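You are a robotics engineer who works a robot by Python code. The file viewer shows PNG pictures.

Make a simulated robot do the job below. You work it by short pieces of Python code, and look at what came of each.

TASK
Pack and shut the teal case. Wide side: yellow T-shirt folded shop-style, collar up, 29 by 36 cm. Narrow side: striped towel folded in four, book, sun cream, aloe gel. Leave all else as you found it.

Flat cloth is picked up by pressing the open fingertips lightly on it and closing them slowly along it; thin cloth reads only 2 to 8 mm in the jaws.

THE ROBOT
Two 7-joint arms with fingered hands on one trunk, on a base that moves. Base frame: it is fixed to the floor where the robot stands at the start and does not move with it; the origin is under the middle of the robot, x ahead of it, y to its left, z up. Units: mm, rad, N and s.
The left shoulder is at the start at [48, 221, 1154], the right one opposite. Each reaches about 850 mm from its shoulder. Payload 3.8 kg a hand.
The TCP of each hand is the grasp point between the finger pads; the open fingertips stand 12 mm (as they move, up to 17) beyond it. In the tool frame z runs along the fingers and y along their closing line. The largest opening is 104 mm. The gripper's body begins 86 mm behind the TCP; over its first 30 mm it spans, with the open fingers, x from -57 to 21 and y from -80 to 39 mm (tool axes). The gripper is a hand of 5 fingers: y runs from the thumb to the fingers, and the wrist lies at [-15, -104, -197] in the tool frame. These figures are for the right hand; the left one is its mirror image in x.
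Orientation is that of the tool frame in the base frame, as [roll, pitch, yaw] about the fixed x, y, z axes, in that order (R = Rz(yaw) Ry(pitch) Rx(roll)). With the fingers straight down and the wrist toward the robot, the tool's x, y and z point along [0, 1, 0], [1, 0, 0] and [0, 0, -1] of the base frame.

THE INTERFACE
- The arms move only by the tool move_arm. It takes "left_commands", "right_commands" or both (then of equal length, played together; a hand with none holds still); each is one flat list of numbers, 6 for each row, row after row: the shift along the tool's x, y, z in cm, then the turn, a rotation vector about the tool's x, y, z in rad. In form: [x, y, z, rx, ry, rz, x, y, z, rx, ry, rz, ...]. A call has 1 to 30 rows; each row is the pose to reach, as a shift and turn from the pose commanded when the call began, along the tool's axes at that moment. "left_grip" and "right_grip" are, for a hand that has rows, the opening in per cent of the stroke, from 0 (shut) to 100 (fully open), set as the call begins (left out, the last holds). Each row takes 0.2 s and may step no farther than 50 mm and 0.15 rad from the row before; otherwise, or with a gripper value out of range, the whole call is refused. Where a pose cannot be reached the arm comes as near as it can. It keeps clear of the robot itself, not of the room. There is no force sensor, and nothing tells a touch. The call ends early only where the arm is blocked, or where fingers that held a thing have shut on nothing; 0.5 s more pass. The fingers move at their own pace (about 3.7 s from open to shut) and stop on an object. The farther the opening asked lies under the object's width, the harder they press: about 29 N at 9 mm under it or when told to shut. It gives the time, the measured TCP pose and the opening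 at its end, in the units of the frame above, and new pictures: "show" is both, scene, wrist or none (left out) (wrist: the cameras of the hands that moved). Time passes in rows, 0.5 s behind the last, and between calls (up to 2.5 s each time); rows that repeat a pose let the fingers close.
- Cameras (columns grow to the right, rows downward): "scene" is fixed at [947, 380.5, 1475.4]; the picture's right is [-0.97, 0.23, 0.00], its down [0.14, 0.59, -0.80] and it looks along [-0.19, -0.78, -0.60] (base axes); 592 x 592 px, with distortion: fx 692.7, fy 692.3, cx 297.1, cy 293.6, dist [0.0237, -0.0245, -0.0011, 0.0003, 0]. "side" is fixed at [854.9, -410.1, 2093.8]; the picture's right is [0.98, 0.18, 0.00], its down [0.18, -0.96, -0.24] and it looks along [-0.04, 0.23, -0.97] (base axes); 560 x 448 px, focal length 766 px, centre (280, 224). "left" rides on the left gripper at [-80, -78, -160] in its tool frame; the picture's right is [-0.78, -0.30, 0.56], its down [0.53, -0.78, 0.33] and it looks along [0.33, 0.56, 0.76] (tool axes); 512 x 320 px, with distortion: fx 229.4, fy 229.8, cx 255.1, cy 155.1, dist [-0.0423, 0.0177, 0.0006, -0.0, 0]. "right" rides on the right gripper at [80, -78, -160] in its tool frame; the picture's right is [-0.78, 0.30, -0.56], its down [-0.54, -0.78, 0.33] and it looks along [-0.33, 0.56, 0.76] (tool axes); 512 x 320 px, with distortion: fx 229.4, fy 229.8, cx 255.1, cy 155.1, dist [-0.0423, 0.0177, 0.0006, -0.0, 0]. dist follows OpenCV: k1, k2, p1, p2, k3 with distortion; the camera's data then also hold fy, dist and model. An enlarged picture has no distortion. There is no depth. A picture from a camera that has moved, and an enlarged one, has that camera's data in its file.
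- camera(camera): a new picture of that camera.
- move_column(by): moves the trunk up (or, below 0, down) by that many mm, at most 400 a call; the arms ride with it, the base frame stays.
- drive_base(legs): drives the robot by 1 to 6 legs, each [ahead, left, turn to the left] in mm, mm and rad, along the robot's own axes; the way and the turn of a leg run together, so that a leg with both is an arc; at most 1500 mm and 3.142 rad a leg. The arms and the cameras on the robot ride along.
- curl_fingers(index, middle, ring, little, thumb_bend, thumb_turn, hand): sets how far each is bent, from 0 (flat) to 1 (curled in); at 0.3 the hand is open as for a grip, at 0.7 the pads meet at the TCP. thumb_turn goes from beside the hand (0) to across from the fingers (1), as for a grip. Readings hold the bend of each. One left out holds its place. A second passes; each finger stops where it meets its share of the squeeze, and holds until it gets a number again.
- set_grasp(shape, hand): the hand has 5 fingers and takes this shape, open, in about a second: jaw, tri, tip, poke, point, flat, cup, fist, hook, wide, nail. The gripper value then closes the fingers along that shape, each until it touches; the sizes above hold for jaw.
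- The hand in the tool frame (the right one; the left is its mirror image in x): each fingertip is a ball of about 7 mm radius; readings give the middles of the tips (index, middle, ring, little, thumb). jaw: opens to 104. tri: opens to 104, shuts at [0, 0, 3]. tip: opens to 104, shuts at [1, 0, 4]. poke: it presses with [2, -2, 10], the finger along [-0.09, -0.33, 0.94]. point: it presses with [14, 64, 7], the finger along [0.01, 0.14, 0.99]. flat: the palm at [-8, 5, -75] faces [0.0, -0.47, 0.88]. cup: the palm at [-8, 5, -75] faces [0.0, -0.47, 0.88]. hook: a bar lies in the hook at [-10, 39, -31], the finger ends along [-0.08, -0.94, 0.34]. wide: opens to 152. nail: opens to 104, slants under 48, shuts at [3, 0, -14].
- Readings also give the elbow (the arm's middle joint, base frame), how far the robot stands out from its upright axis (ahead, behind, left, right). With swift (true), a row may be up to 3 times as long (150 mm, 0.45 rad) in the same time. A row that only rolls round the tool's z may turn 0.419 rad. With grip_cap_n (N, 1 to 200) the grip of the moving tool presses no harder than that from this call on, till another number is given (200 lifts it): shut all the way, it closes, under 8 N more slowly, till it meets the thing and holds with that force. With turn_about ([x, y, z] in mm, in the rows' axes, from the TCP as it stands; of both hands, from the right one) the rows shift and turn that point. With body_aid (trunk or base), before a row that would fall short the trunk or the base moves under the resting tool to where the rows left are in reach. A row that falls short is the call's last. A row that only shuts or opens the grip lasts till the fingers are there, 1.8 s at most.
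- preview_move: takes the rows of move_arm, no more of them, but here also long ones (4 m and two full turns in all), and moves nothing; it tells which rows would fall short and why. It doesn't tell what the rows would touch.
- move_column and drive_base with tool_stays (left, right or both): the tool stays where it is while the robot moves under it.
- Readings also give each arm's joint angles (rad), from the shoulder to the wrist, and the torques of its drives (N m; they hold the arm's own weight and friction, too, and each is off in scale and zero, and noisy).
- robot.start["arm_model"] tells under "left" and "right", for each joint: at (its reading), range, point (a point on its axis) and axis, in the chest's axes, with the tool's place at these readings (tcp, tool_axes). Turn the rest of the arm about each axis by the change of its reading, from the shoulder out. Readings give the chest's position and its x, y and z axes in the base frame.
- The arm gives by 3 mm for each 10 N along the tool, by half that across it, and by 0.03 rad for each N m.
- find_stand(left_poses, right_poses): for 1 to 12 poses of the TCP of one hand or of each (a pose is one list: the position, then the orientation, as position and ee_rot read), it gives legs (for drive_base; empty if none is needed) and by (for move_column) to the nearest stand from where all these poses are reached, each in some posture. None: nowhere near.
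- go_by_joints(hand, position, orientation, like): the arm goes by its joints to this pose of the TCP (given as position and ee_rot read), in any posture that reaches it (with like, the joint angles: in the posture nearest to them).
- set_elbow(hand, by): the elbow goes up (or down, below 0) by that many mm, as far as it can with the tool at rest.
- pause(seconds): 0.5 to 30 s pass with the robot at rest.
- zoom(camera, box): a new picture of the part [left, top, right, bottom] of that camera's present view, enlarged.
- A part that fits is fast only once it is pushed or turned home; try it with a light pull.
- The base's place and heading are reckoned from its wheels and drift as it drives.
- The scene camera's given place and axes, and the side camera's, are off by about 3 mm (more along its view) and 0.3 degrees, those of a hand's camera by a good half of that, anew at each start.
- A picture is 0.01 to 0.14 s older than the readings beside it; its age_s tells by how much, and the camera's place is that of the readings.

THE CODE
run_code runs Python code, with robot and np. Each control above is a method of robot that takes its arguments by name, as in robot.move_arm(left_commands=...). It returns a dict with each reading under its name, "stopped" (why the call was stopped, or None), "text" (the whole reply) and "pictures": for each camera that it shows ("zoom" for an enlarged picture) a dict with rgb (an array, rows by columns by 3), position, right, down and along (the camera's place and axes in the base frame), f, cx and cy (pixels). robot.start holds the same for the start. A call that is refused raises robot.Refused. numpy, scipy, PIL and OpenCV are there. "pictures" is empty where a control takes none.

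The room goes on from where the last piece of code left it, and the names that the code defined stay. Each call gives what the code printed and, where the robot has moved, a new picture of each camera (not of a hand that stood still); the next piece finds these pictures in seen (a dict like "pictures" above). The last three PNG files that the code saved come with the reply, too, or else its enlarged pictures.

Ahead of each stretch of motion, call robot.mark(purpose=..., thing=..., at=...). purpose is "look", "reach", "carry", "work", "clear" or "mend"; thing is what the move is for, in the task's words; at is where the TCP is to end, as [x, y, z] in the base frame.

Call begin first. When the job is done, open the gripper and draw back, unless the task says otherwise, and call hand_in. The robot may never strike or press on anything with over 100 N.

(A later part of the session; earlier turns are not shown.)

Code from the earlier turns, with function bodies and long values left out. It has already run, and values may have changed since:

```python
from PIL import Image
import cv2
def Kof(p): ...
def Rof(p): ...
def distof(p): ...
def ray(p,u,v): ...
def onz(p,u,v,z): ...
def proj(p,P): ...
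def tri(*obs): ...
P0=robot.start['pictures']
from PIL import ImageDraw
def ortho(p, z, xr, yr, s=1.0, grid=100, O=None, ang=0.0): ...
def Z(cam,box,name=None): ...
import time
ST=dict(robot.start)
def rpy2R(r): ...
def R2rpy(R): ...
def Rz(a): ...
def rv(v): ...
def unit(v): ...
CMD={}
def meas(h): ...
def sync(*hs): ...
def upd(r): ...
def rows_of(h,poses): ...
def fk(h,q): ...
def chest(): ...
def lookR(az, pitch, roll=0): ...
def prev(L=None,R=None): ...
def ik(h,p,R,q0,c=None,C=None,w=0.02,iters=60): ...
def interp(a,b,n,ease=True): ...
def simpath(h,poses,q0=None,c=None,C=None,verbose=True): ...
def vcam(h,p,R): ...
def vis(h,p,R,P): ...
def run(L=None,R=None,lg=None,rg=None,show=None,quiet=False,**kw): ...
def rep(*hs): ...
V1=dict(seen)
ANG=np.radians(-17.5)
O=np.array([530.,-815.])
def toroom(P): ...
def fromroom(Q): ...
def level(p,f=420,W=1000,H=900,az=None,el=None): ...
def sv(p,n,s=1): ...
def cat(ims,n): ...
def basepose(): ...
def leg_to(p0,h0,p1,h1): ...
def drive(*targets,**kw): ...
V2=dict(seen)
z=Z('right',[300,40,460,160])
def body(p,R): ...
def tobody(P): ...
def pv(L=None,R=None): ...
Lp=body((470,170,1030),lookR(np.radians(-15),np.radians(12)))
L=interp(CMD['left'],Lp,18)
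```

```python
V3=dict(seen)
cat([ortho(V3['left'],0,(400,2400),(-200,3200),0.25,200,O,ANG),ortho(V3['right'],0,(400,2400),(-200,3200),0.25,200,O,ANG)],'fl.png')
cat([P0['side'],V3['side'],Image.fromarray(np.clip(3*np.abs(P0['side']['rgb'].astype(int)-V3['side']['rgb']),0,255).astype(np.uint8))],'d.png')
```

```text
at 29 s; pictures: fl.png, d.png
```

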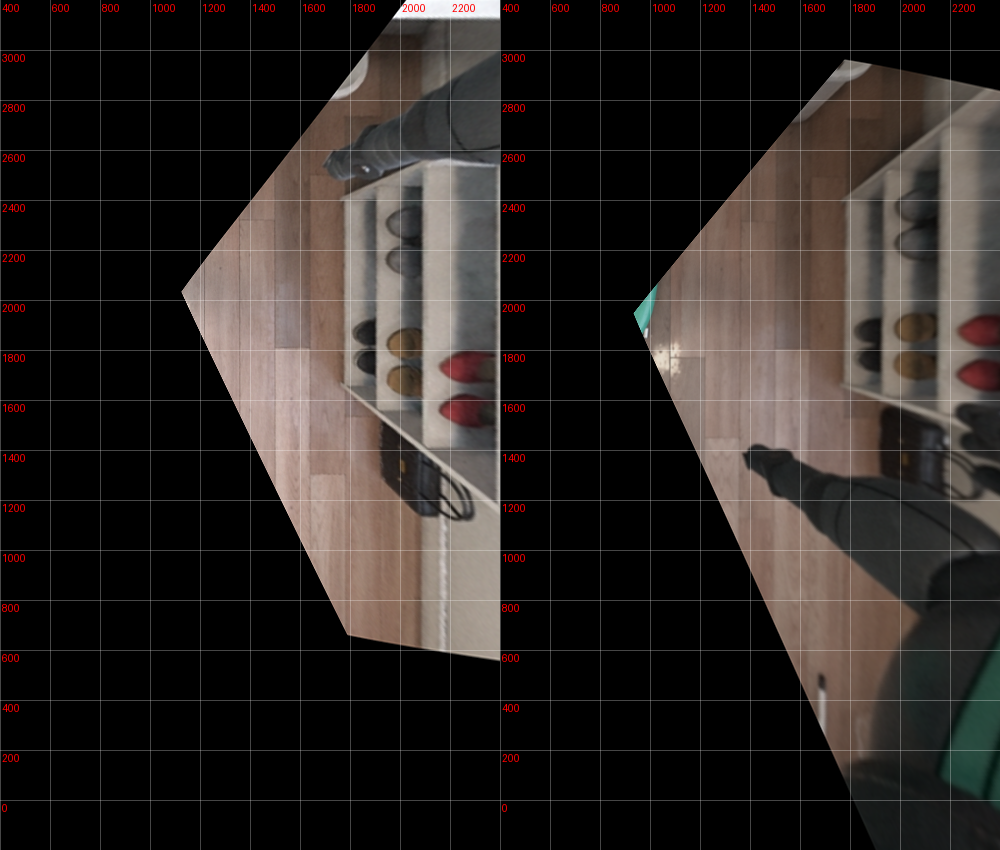

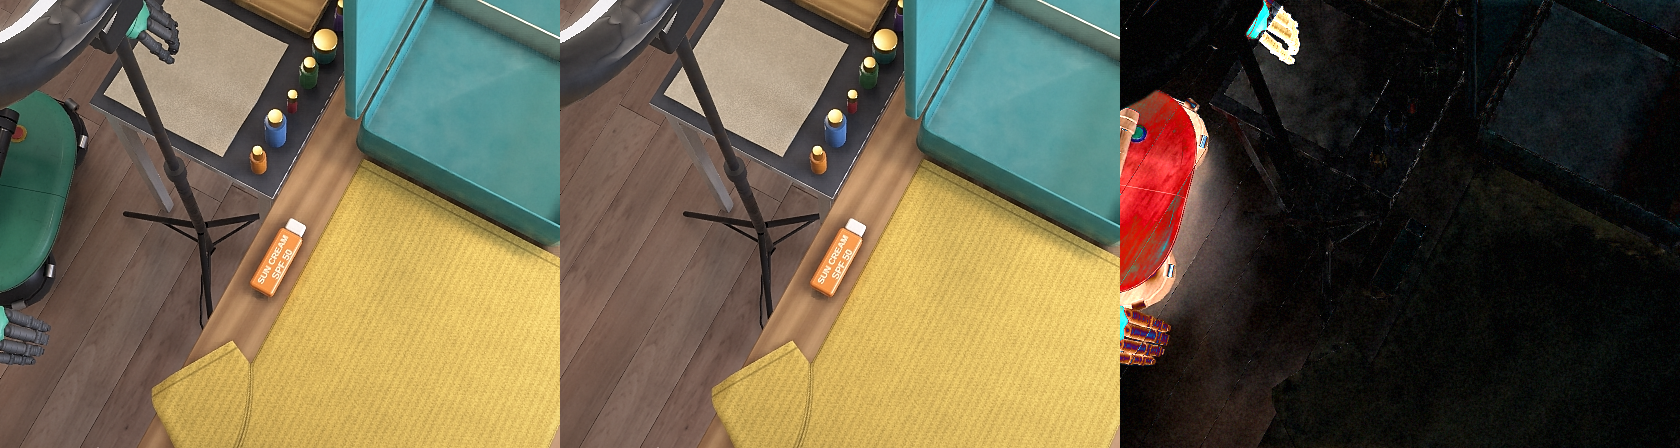

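```python
robot.mark(purpose='reach',thing='working side of the teal case',at=list(fromroom([900,1350,1000])))
r=drive((1230,1750,-125))
V4=dict(seen)
for c in ('left','right'): V4[c]=robot.camera(camera=c)['pictures'][c]
cat([level(V4['left'],350,850,850),level(V4['right'],350,850,850)],'lv.png')
cat([ortho(V4['left'],0,(0,2200),(-200,2200),0.3,200,O,ANG),ortho(V4['right'],0,(0,2200),(-200,2200),0.3,200,O,ANG)],'fl.png')
```

```text
legs [[545.5, 317.335, -2.01]]
stopped None base room [1232. 1751.] -123.2 t 34.6
at 35 s; pictures: scene, right, left, side, lv.png, fl.png
```

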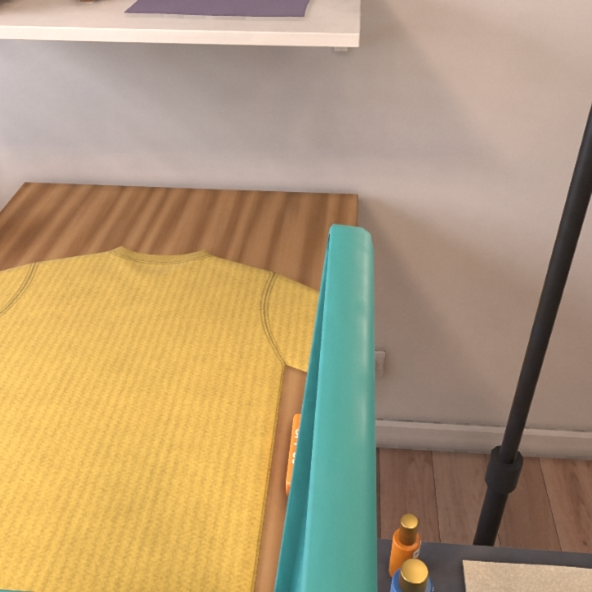

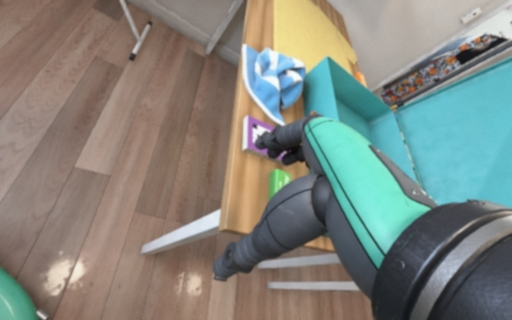

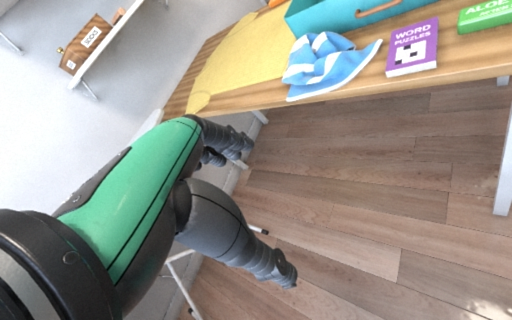

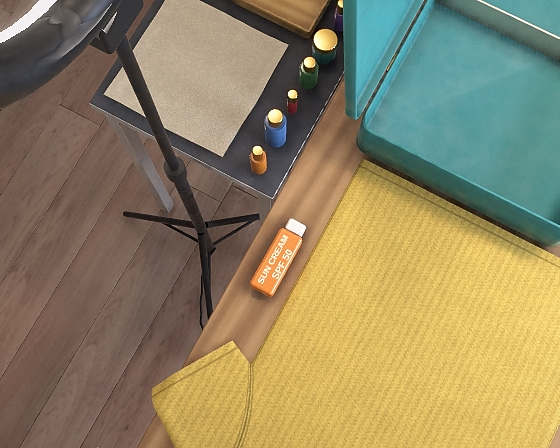

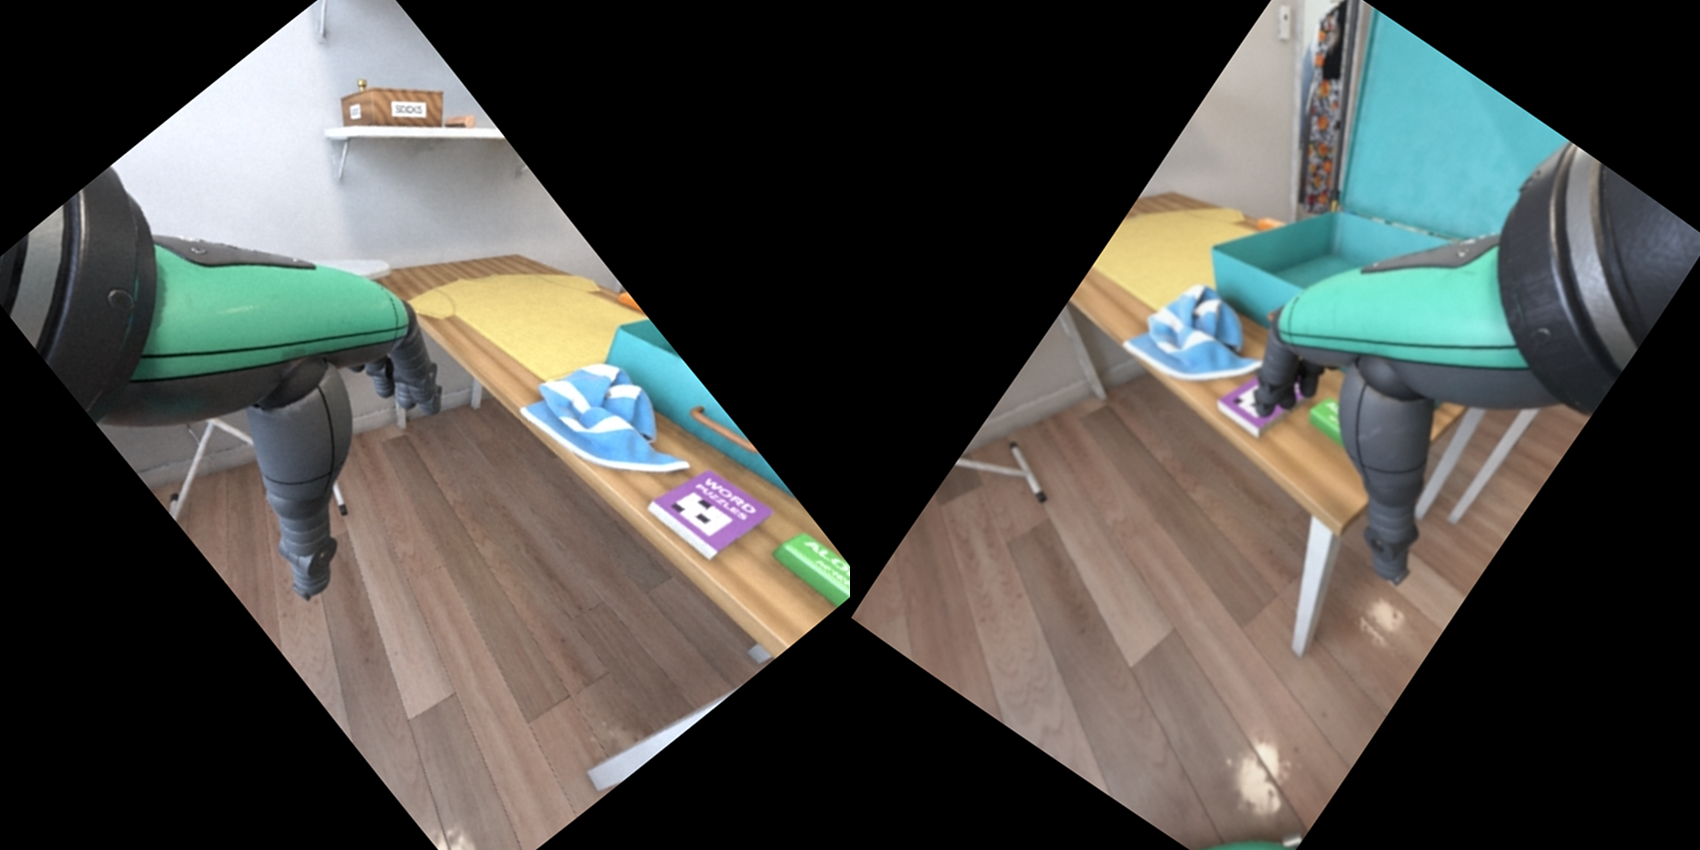

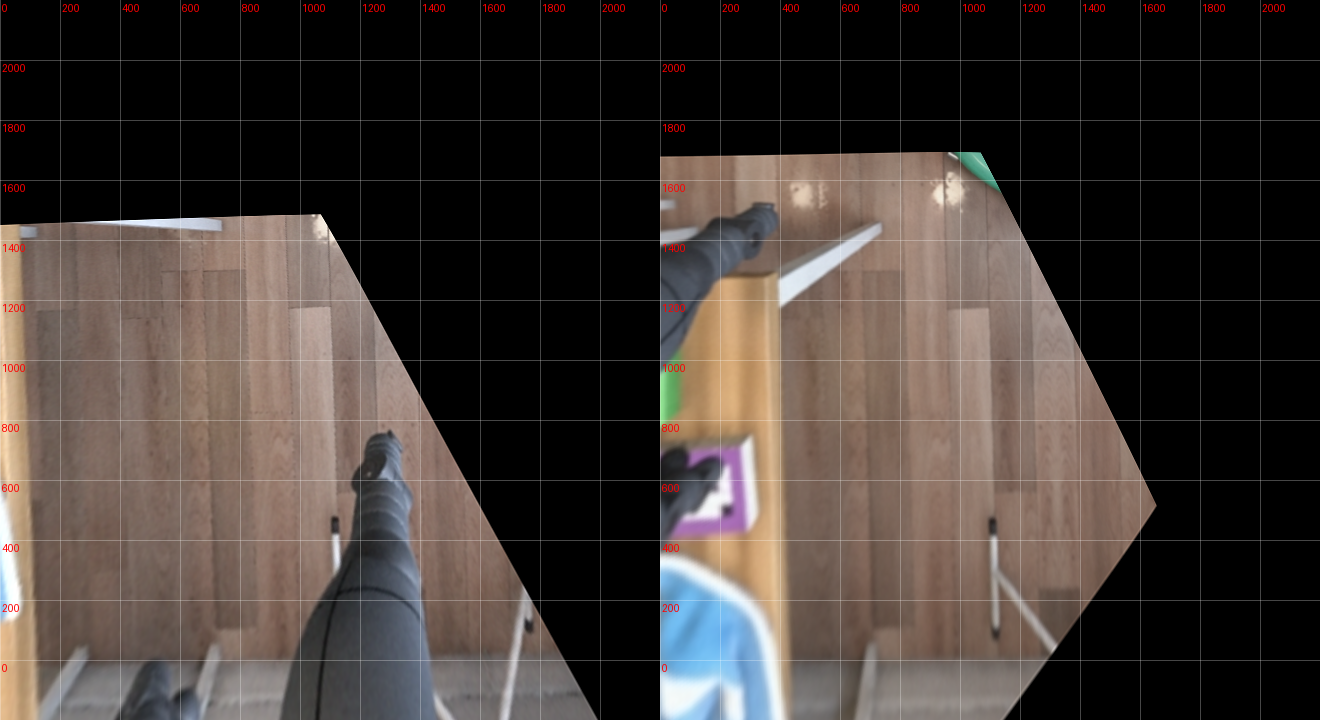

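```python
za=Z('left',[270,0,430,110]); zb=Z('left',[372,0,512,90]); zc=Z('right',[230,30,400,140])
sv(za,'z1.png',2); sv(zb,'z2.png',2); sv(zc,'z3.png',2)
```

```text
at 35 s; pictures: z1.png, z2.png, z3.png
```

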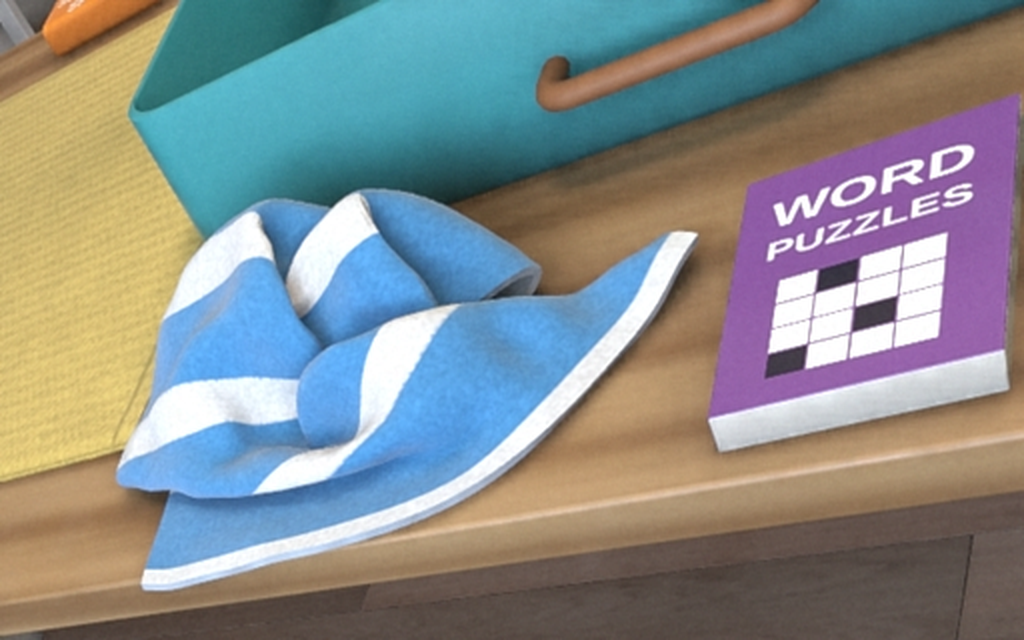

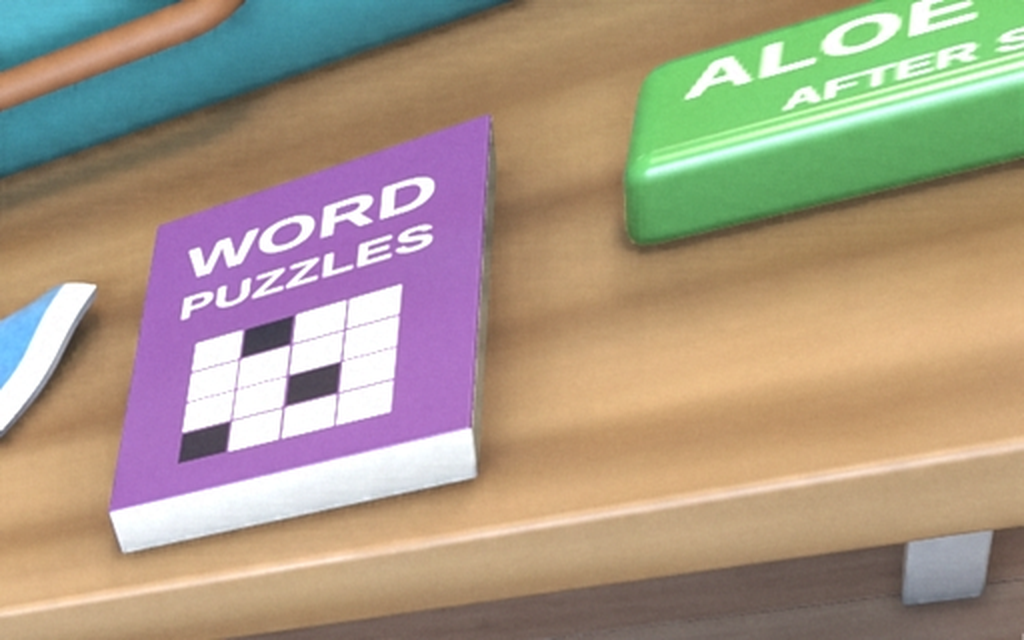

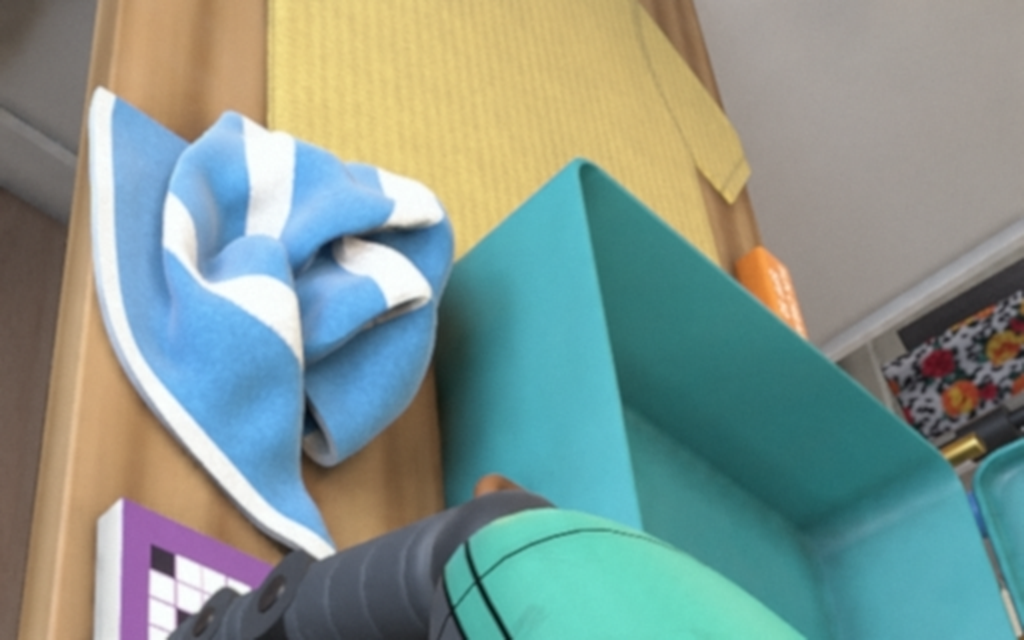

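```python
SZ={'scene':(592,592),'side':(560,448),'left':(512,320),'right':(512,320)}
def tiles(cam,n=3,box=None,ov=0.12):
    W,H=SZ[cam]; x0,y0,x1,y1=box or (0,0,W,H); out=[]
    w=W/n;h=H/n
    nx=max(1,int(np.ceil((x1-x0)/w-0.05)));ny=max(1,int(np.ceil((y1-y0)/h-0.05)))
    for i in range(nx):
        for j in range(ny):
            cx=x0+(i+.5)*(x1-x0)/nx; cy=y0+(j+.5)*(y1-y0)/ny
            b=[max(0,cx-w/2*(1+ov)),max(0,cy-h/2*(1+ov)),min(W,cx+w/2*(1+ov)),min(H,cy+h/2*(1+ov))]
            out.append(robot.zoom(camera=cam,box=[int(round(v)) for v in b])['pictures']['zoom'])
    return out
def xf(p,T):
    # move a picture's camera into another frame: T=(R3,t3)
    R,t=T; q=dict(p); q['position']=R@np.array(p['position'])+t
    for k in('right','down','along'): q[k]=R@np.array(p[k])
    return q
def mosaic(ps,z,xr,yr,s=1.0,grid=100,lab=True):
    W=int((xr[1]-xr[0])*s);H=int((yr[1]-yr[0])*s)
    X,Y=np.meshgrid(xr[0]+(np.arange(W)+.5)/s,yr[1]-(np.arange(H)+.5)/s)
    P=np.stack([X.ravel(),Y.ravel(),np.full(X.size,z,float)],1)
    out=np.zeros((H,W,3),np.uint8); best=np.zeros((H,W))
    for p in ps:
        uv=proj(p,P).astype(np.float32); h,w=p['rgb'].shape[:2]
        u=uv[:,0].reshape(H,W);v=uv[:,1].reshape(H,W)
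        m=np.minimum(np.minimum(u,w-1-u),np.minimum(v,h-1-v))
        if m.max()<=0: continue
        im=cv2.remap(np.ascontiguousarray(p['rgb']),u,v,cv2.INTER_CUBIC)
        k=m>best; out[k]=im[k]; best[k]=m[k]
    im=Image.fromarray(out)
    if grid: gridon(im,xr,yr,s,grid)
    return im
from PIL import ImageFont
try: FONT=ImageFont.load_default(size=13)
except Exception: FONT=None
def gridon(im,xr,yr,s,grid):
    W,H=im.size; d=ImageDraw.Draw(im,'RGBA')
    for x in range(int(np.ceil(xr[0]/grid))*grid,int(xr[1]),grid):
        d.line([((x-xr[0])*s,0),((x-xr[0])*s,H)],fill=(0,0,255,70));d.text(((x-xr[0])*s+2,2),str(x),fill=(255,0,0,255),font=FONT)
    for y in range(int(np.ceil(yr[0]/grid))*grid,int(yr[1]),grid):
        d.line([(0,(yr[1]-y)*s),(W,(yr[1]-y)*s)],fill=(0,0,255,70));d.text((2,(yr[1]-y)*s+2),str(y),fill=(255,0,0,255),font=FONT)
# table frame W: X along the table (toward the case), Y across (away from the working side), origin near front-left corner
def mkT(O2,ang): R=Rz(ang).T; return (R,-R@np.r_[O2,0])
TF=mkT(fromroom([700,0]),ANG+np.pi/2)
t=time.time()
SC0=tiles('scene',3,(0,150,400,592)); SD0=tiles('side',3,(140,0,560,448)); LT4=tiles('left',3,(150,0,512,140)); RT4=tiles('right',3,(200,0,512,260))
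print(time.time()-t,len(SC0),len(SD0))
mosaic([xf(p,TF) for p in SC0],784,(-50,1250),(-80,800),1.1).save('a.png')
mosaic([xf(p,TF) for p in SD0],784,(-50,1350),(-80,800),1.1).save('b.png')
a=mosaic([xf(p,TF) for p in LT4],784,(-50,1550),(-120,700),0.9);b=mosaic([xf(p,TF) for p in RT4],784,(-50,1550),(-120,700),0.9)
def vcat(ims,n):
    o=Image.new('RGB',(max(m.width for m in ims),sum(m.height for m in ims)));y=0
    for m in ims: o.paste(m,(0,y));y+=m.height
    o.save(n)
vcat([a,b],'c.png')
```

```text
8.931914567947388 6 9
at 35 s; pictures: a.png, b.png, c.png
```

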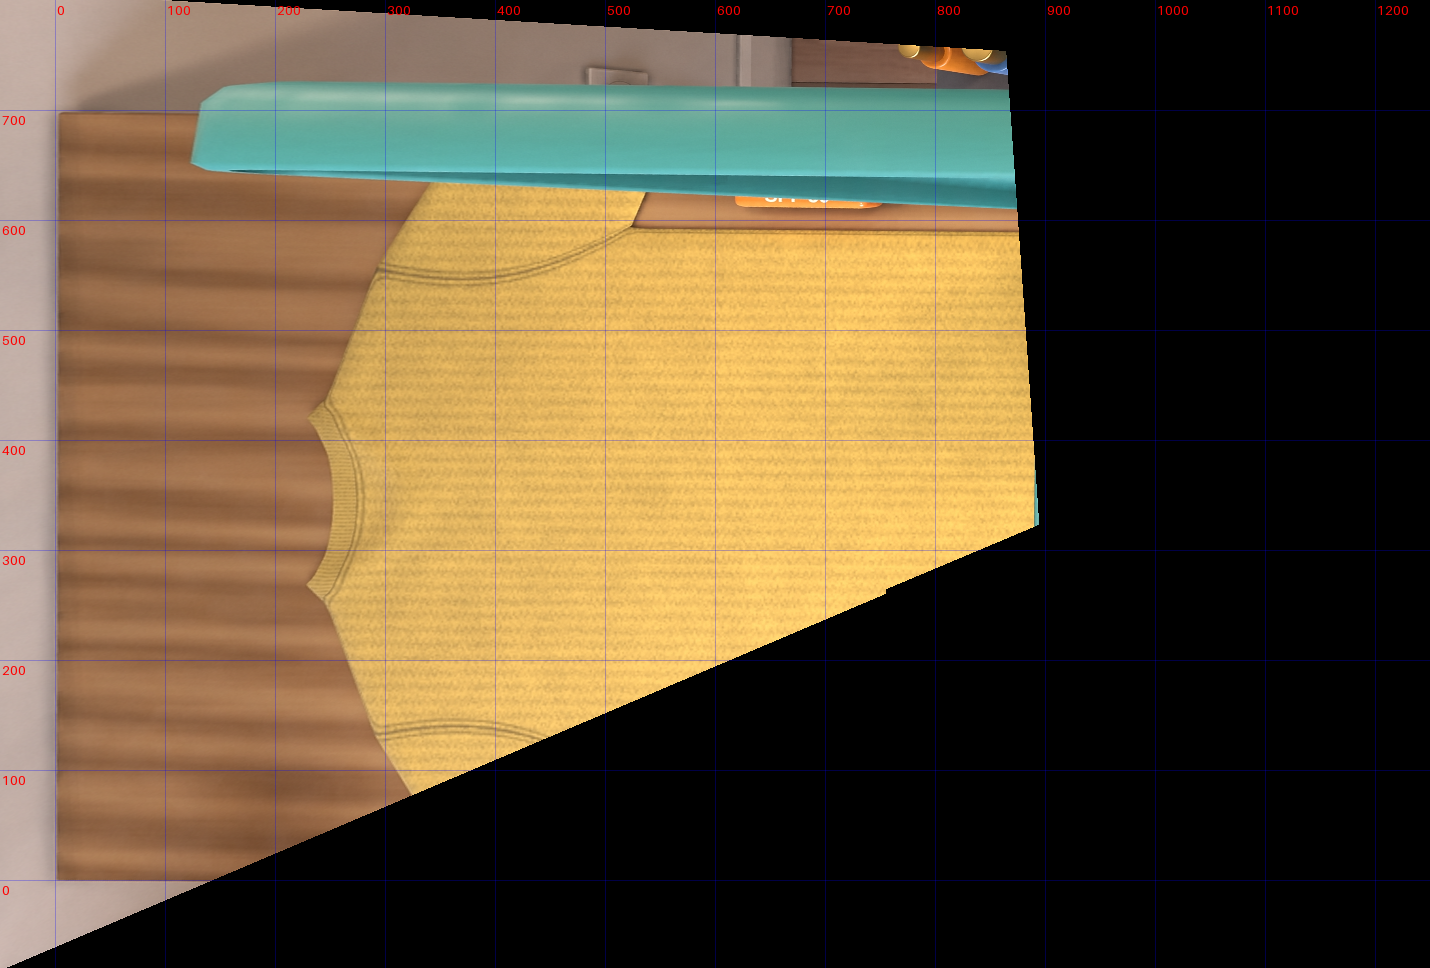

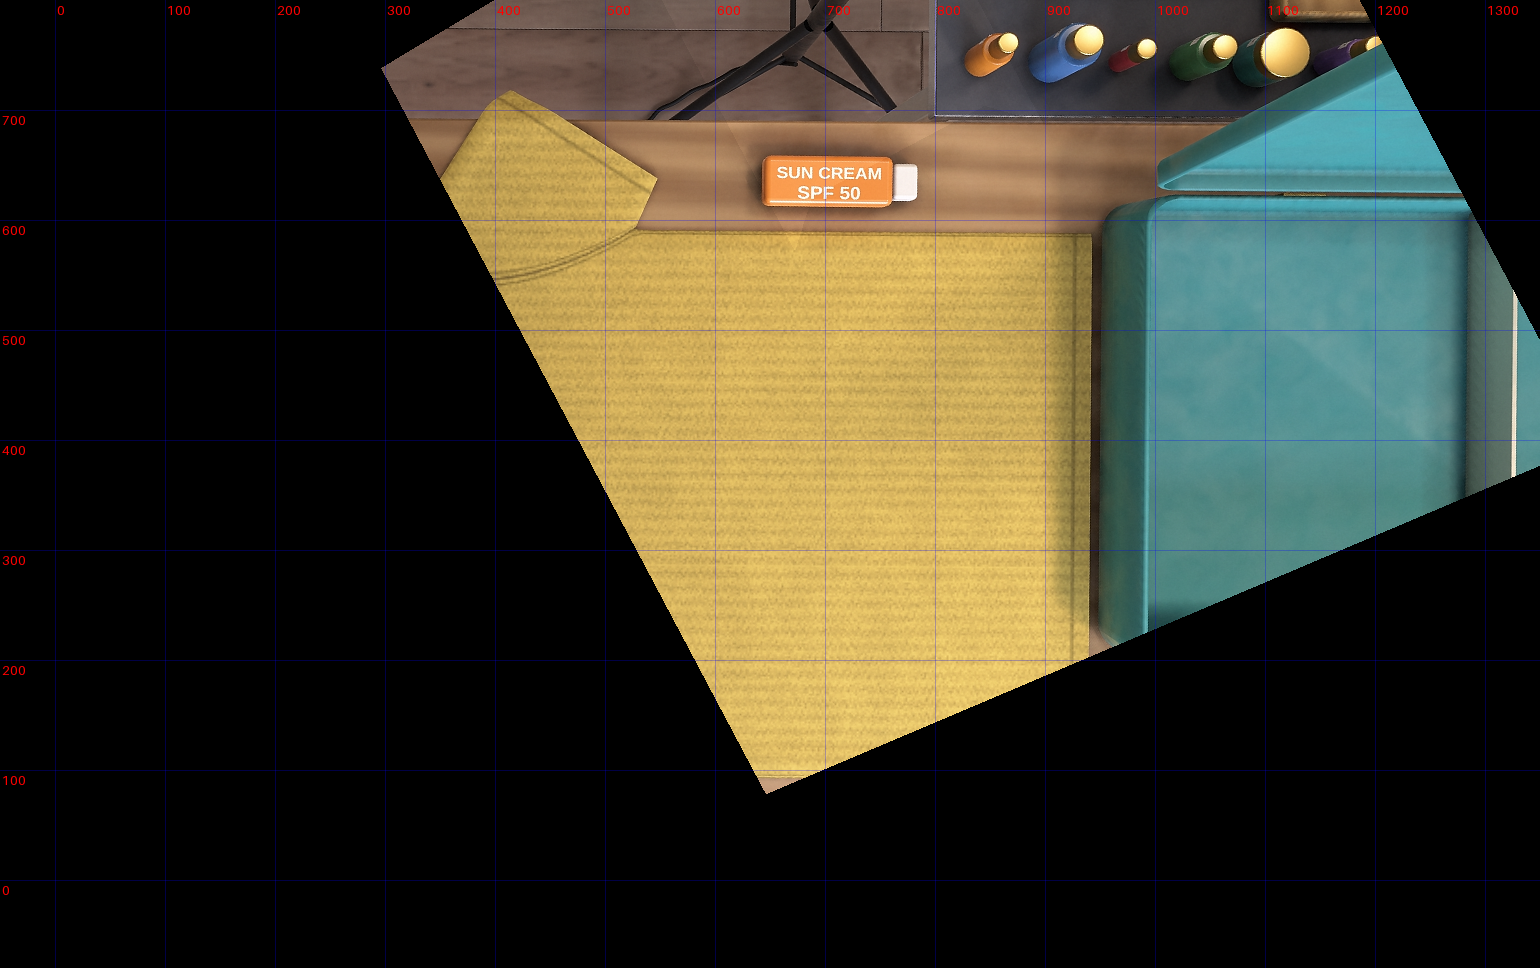

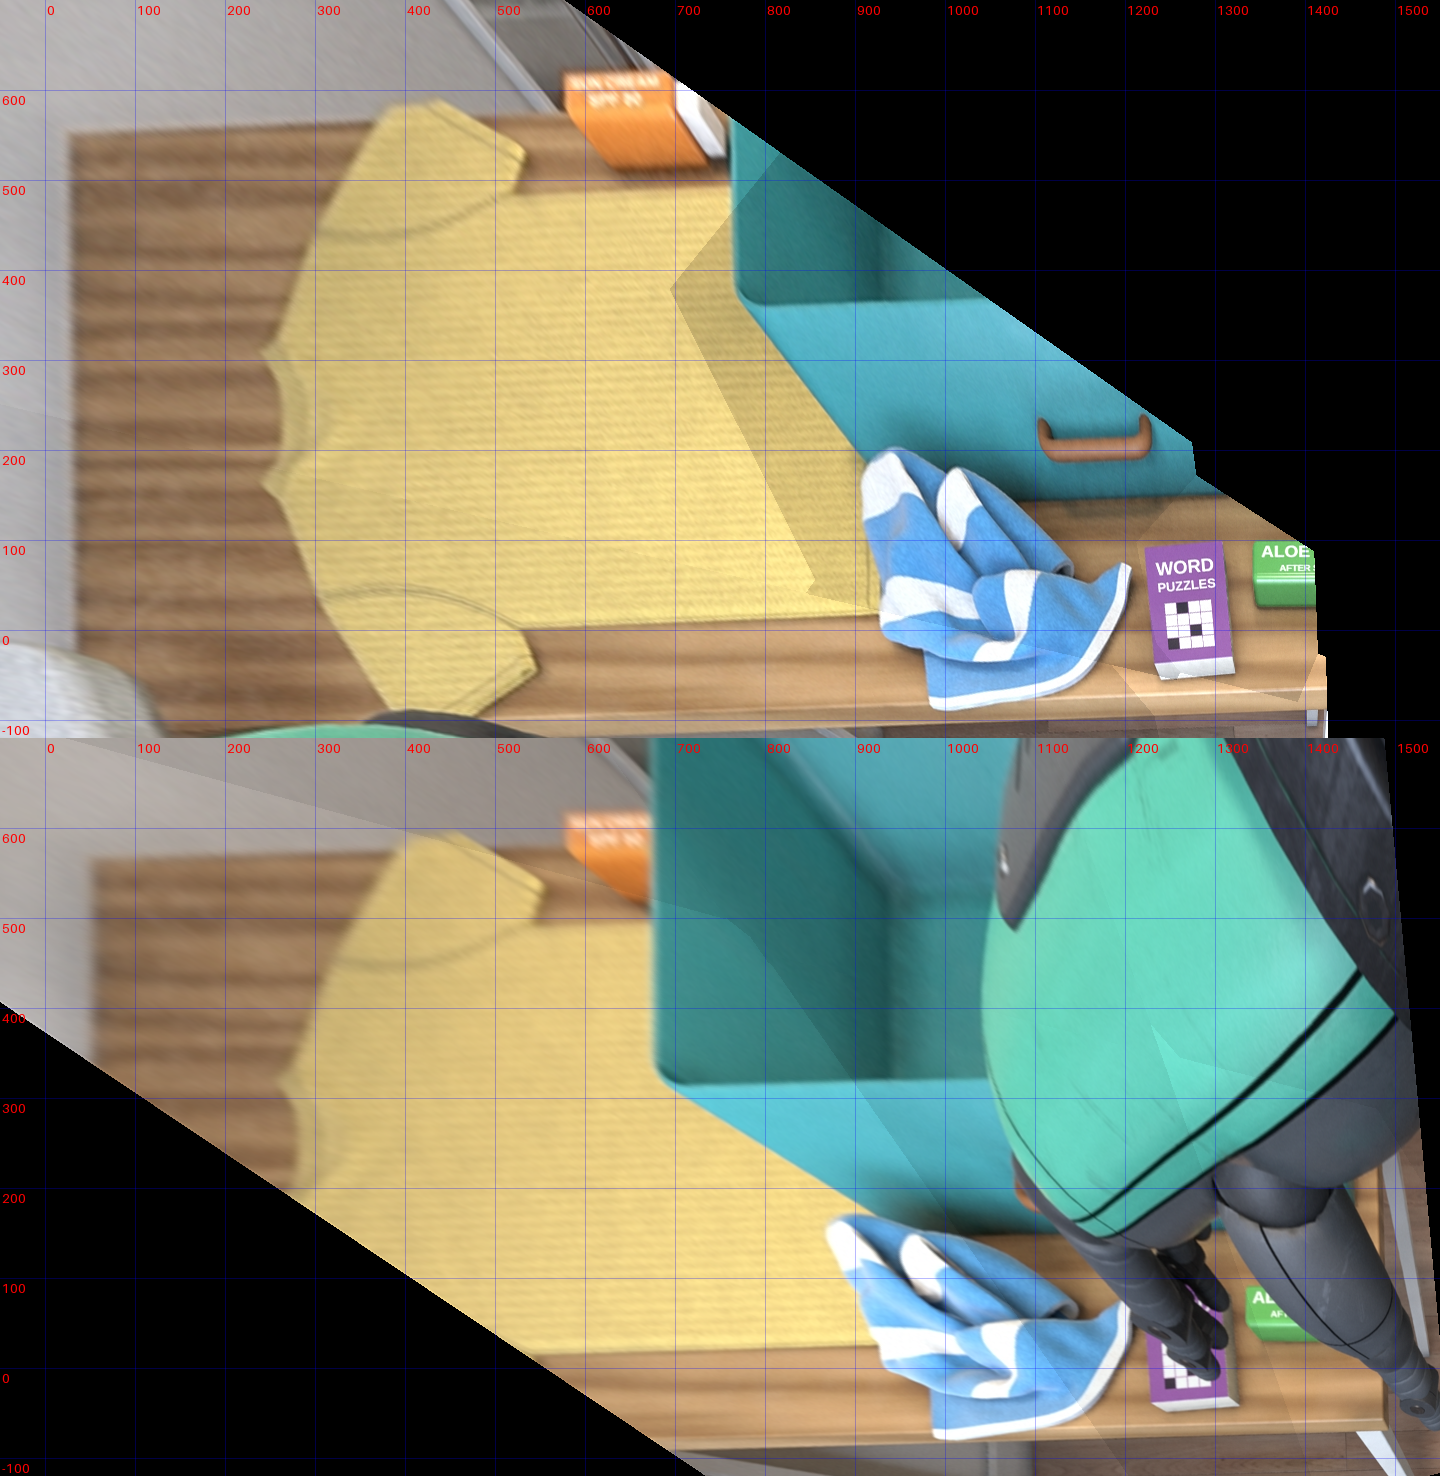

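```python
def m2ray(ps,X,Y,z):
    # a point read off a mosaic (frame of ps) -> ray from that camera
    o=np.array(ps[0]['position'],float); return o,unit(np.array([X,Y,z])-o)
def tri_r(*rays):
    A=np.zeros((3,3));b=np.zeros(3)
    for o,d in rays: M=np.eye(3)-np.outer(d,d);A+=M;b+=M@o
    X=np.linalg.solve(A,b); return X.round(1),[round(float(np.linalg.norm((np.eye(3)-np.outer(d,d))@(X-o))),1) for o,d in rays]
Lw=[xf(p,TF) for p in LT4];Rw=[xf(p,TF) for p in RT4];Sw=[xf(p,TF) for p in SC0];Dw=[xf(p,TF) for p in SD0]
print(Lw[0]['position'],Rw[0]['position'],Sw[0]['position'],Dw[0]['position'])
print(V4['left']['position'],LT4[0]['position'],V4['left']['along'],LT4[0]['along'],LT4[0]['f'],LT4[0]['cx'],LT4[0]['cy'])
cat([mosaic(Lw,784,(900,1420),(-110,240),1.7,50),mosaic(Rw,784,(900,1420),(-110,240),1.7,50)],'a.png')
cat([mosaic(Sw,784,(380,680),(500,680),3,50),mosaic(Dw,784,(380,680),(500,680),3,50)],'b.png')
```

```text
[1398.59606554 -444.19068579 1171.2       ] [1579.15759853 -234.69886541 1127.2       ] [1265.62823413  661.91925712 1475.4       ] [ 483.95467931  511.9232115  2093.8       ]
[2041.8  174.8 1171.2] [2041.8  174.8 1171.2] [-0.4959 -0.5951 -0.6325] [-0.4959 -0.5951 -0.6325] 601.2 376.1 445.7
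at 35 s; pictures: a.png, b.png
```

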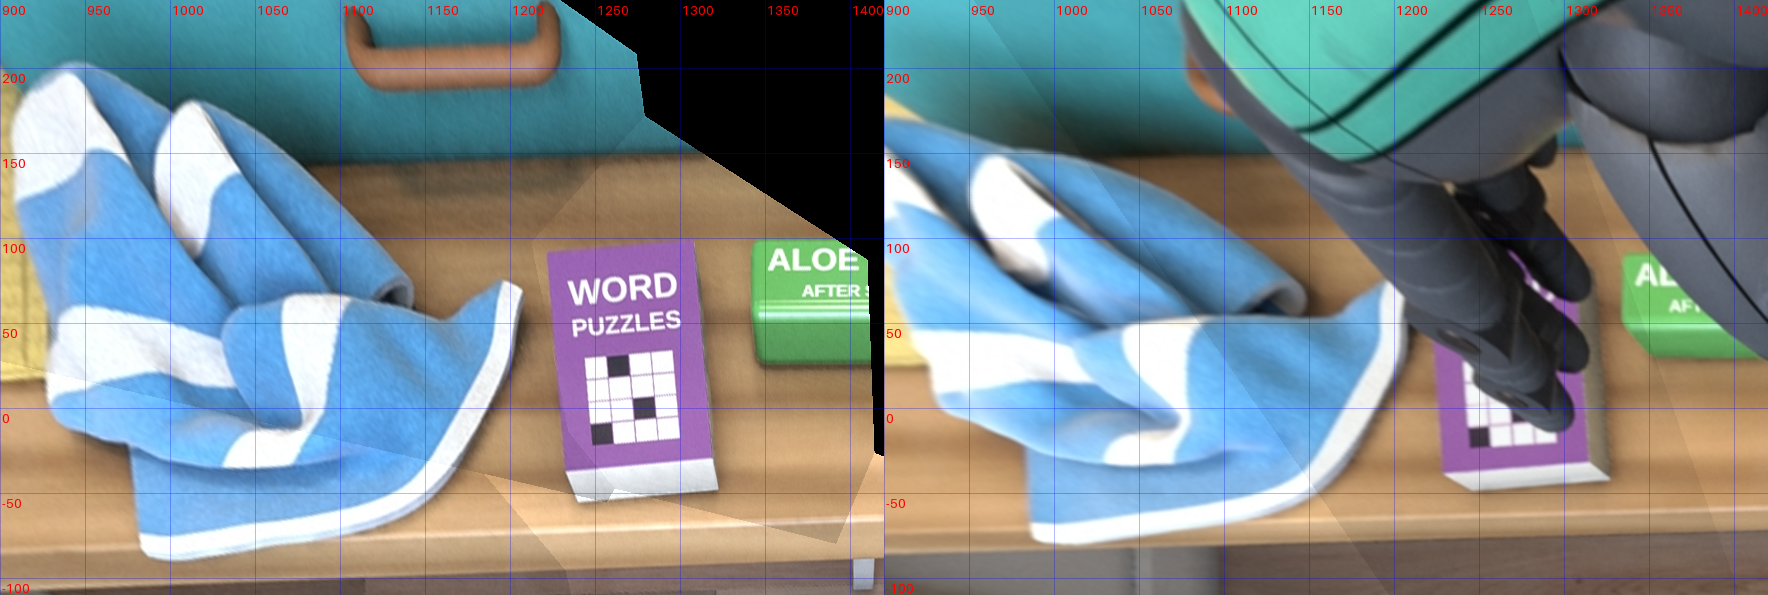

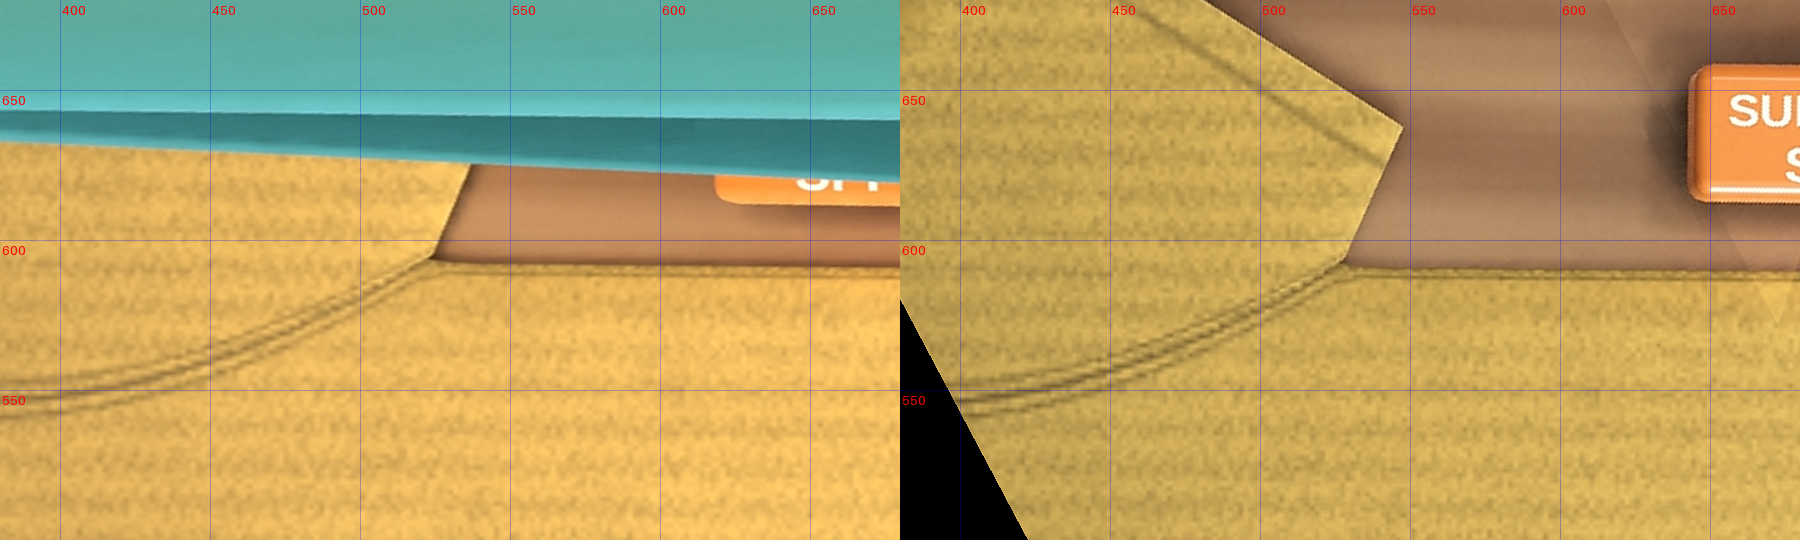

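```python
print('book top',tri_r(m2ray(Lw,1232.9,-37.1,784),m2ray(Rw,1228.8,-37.6,784)))
print('book bot',tri_r(m2ray(Lw,1240.6,-55.3,784),m2ray(Rw,1246.5,-48.2,784)))
print('book bot2',tri_r(m2ray(Lw,1322,-48,784),m2ray(Rw,1326.5,-41.5,784)))
print('towel c',tri_r(m2ray(Lw,983,-83,784),m2ray(Rw,986.5,-72,784)))
print('towel peak',tri_r(m2ray(Lw,1014,179,784),m2ray(Rw,968,149,784)))
print('armpit',tri_r(m2ray(Sw,523.5,594,784),m2ray(Dw,528.5,593,784)))
L0=[xf(P0['left'],TF)];R0=[xf(P0['right'],TF)];R1=[xf(V1['right'],TF)]
cat([mosaic(R0,784,(100,1000),(-100,800),0.9),mosaic(R1,784,(100,1000),(-100,800),0.9)],'a.png')
mosaic(L0,784,(500,1100),(400,900),1.5).save('b.png')
print(R0[0]['position'],R1[0]['position'],L0[0]['position'])
```

```text
book top (array([1234.3,  -40.9,  788.5]), [0.7, 0.7])
book bot (array([1235. ,  -42. ,  771.5]), [0.6, 0.6])
book bot2 (array([1319.5,  -36.3,  773.4]), [0.7, 0.7])
towel c (array([964.9, -66.9, 769.4]), [2.1, 2.1])
towel peak (array([1073.3,   83. ,  843.4]), [0.3, 0.3])
armpit (array([528.2, 593.6, 788.3]), [0.9, 0.9])
[ 453.39966268 1017.53646386 1143.        ] [ 560.71949418 1111.14043689 1127.4       ] [ 760.55348406 1017.07818892 1155.5       ]
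at 35 s; pictures: a.png, b.png
```

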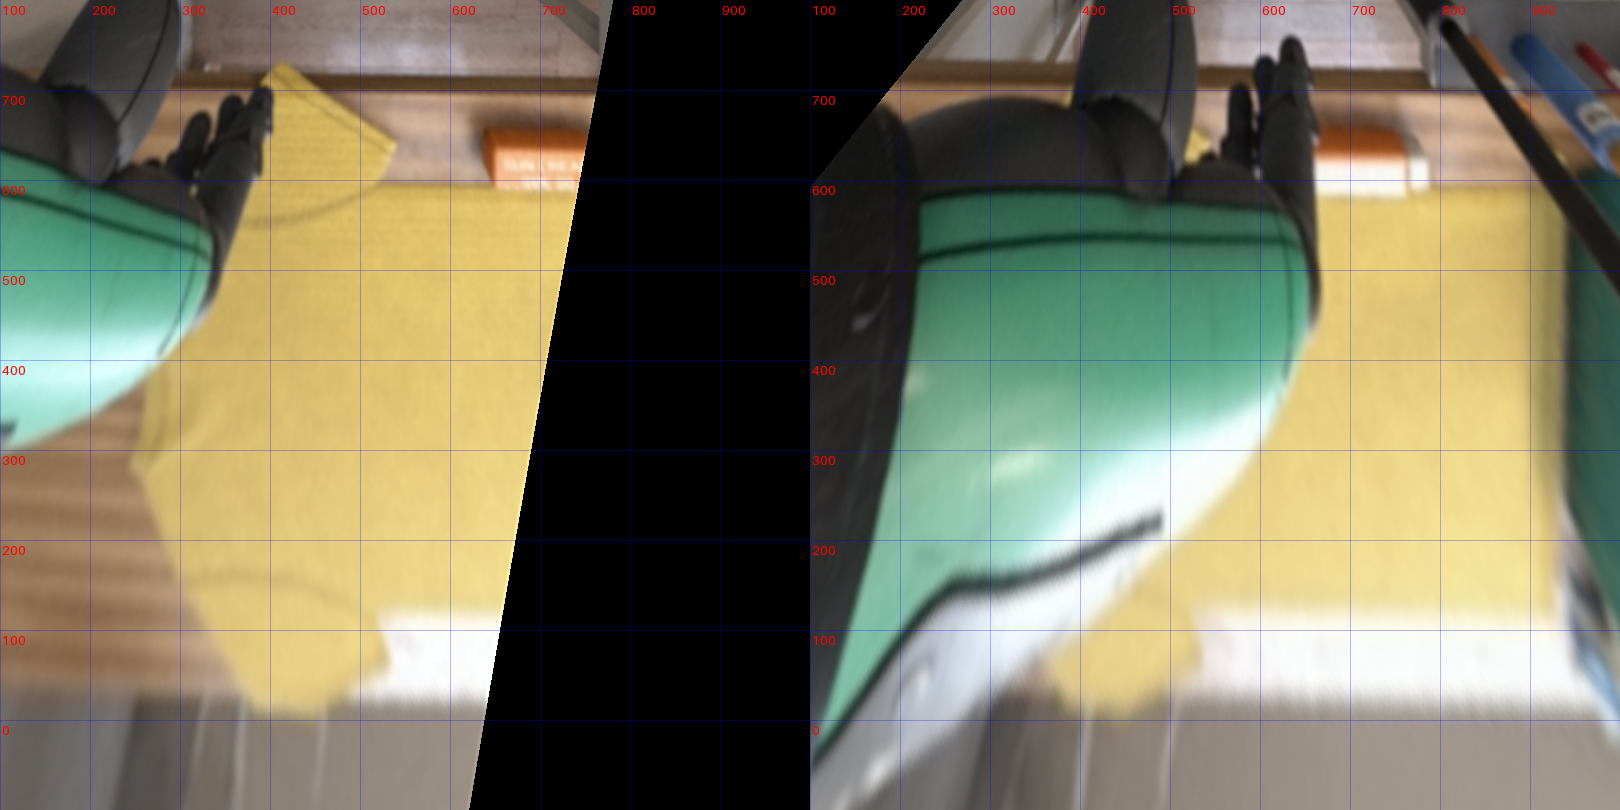

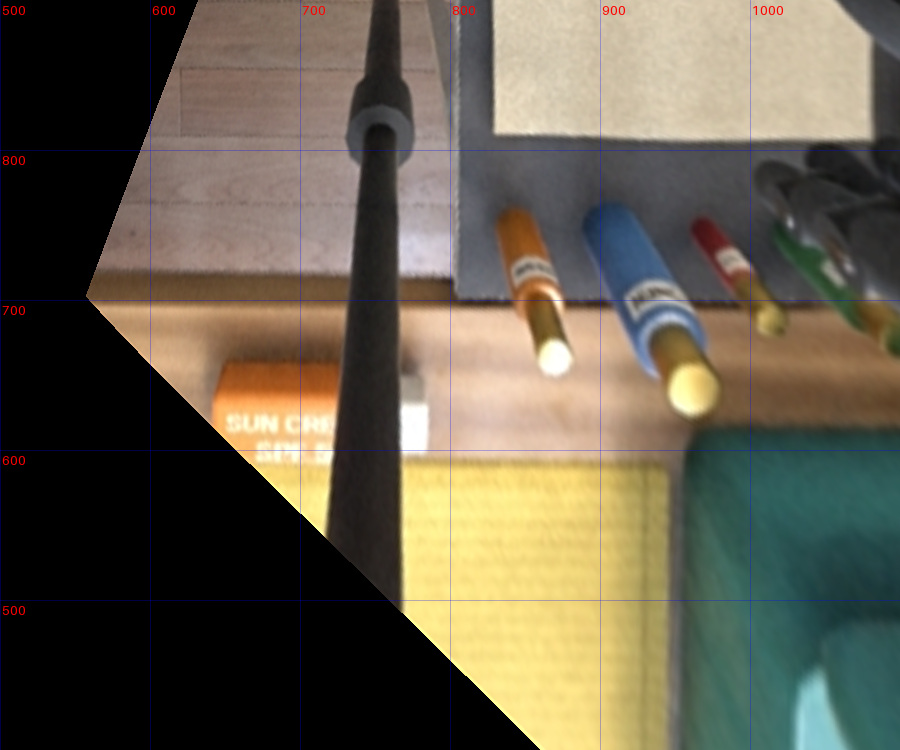

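```python
def compose(A,B): return (A[0]@B[0],A[0]@B[1]+A[1])
def corr(p_odo,p_true,deg):
    R=Rz(np.radians(deg)); return (R,np.r_[p_true,0]-R@np.r_[p_odo,0])
TO=compose(corr([1400,-53],[1425,0],-1.8),TF)   # odometry frame -> table frame W
def toW(P): return np.array(P,float)@TO[0].T+TO[1]
def fromW(P): return (np.array(P,float)-TO[1])@TO[0]
def baseW():
    b,h=basepose(); return toW(np.r_[b,0])[:2], np.degrees(h+np.arctan2(TO[0][1,0],TO[0][0,0]))%360
print(baseW())
for x in (660,700,740,780,820,860,900,950):
    P=body((x,-221,790),lookR(0,0))
    r=robot.preview_move(right_commands=rows_of('right',[P])); print(x,r['text'].split('\n')[0][:330])
```

```text
(array([1760.8990586 , -489.42829672]), np.float64(145.0388612953829))
660 right hand would fall short: row 1 (row 1: joint 1, 2 at its end (1 is at the shoulder); short by 30.0 mm and 0.035 rad; another posture of the arm reaches the last pose; with body_aid the robot looks for a place from which the rows are in reach)
700 right hand would fall short: row 1 (row 1: joint 1, 2 at its end (1 is at the shoulder); short by 61.0 mm and 0.07 rad; another posture of the arm reaches the last pose; with body_aid the robot looks for a place from which the rows are in reach)
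740 right hand would fall short: row 1 (row 1: joint 1, 2 at its end (1 is at the shoulder); short by 93.0 mm and 0.105 rad; another posture of the arm reaches the last pose; with body_aid the robot looks for a place from which the rows are in reach)
780 right hand would fall short: row 1 (row 1: joint 1, 2 at its end (1 is at the shoulder); short by 127.0 mm and 0.122 rad; the last pose is in reach with the trunk moved by -150.0 mm; with body_aid the robot looks for a place from which the rows are in reach)
820 right hand would fall short: row 1 (row 1: joint 1, 2 at its end (1 is at the shoulder); short by 161.0 mm and 0.14 rad; the last pose is in reach with the trunk moved by -150.0 mm; with body_aid the robot looks for a place from which the rows are in reach)
860 right hand would fall short: row 1 (row 1: joint 1, 2 at its end (1 is at the shoulder); short by 197.0 mm and 0.14 rad; the last pose is in reach with the trunk moved by -200.0 mm; with body_aid the robot looks for a place from which the rows are in reach)
900 right hand would fall short: row 1 (row 1: joint 1, 2 at its end (1 is at the shoulder); short by 233.0 mm and 0.175 rad; no clear posture reaches the last pose from here; it does with the base 200.0 mm ahead and 0.0 to the left; with body_aid the robot looks for a place from which the rows are in reach)
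950 right hand would fall short: row 1 (row 1: joint 1, 2 at its end (1 is at the shoulder); short by 279.0 mm and 0.192 rad; no clear posture reaches the last pose from here; it does with the base 200.0 mm ahead and 0.0 to the left and the trunk moved by -150.0; with body_aid the robot looks for a place from which the rows are in r
at 35 s; pictures: scene, side
```

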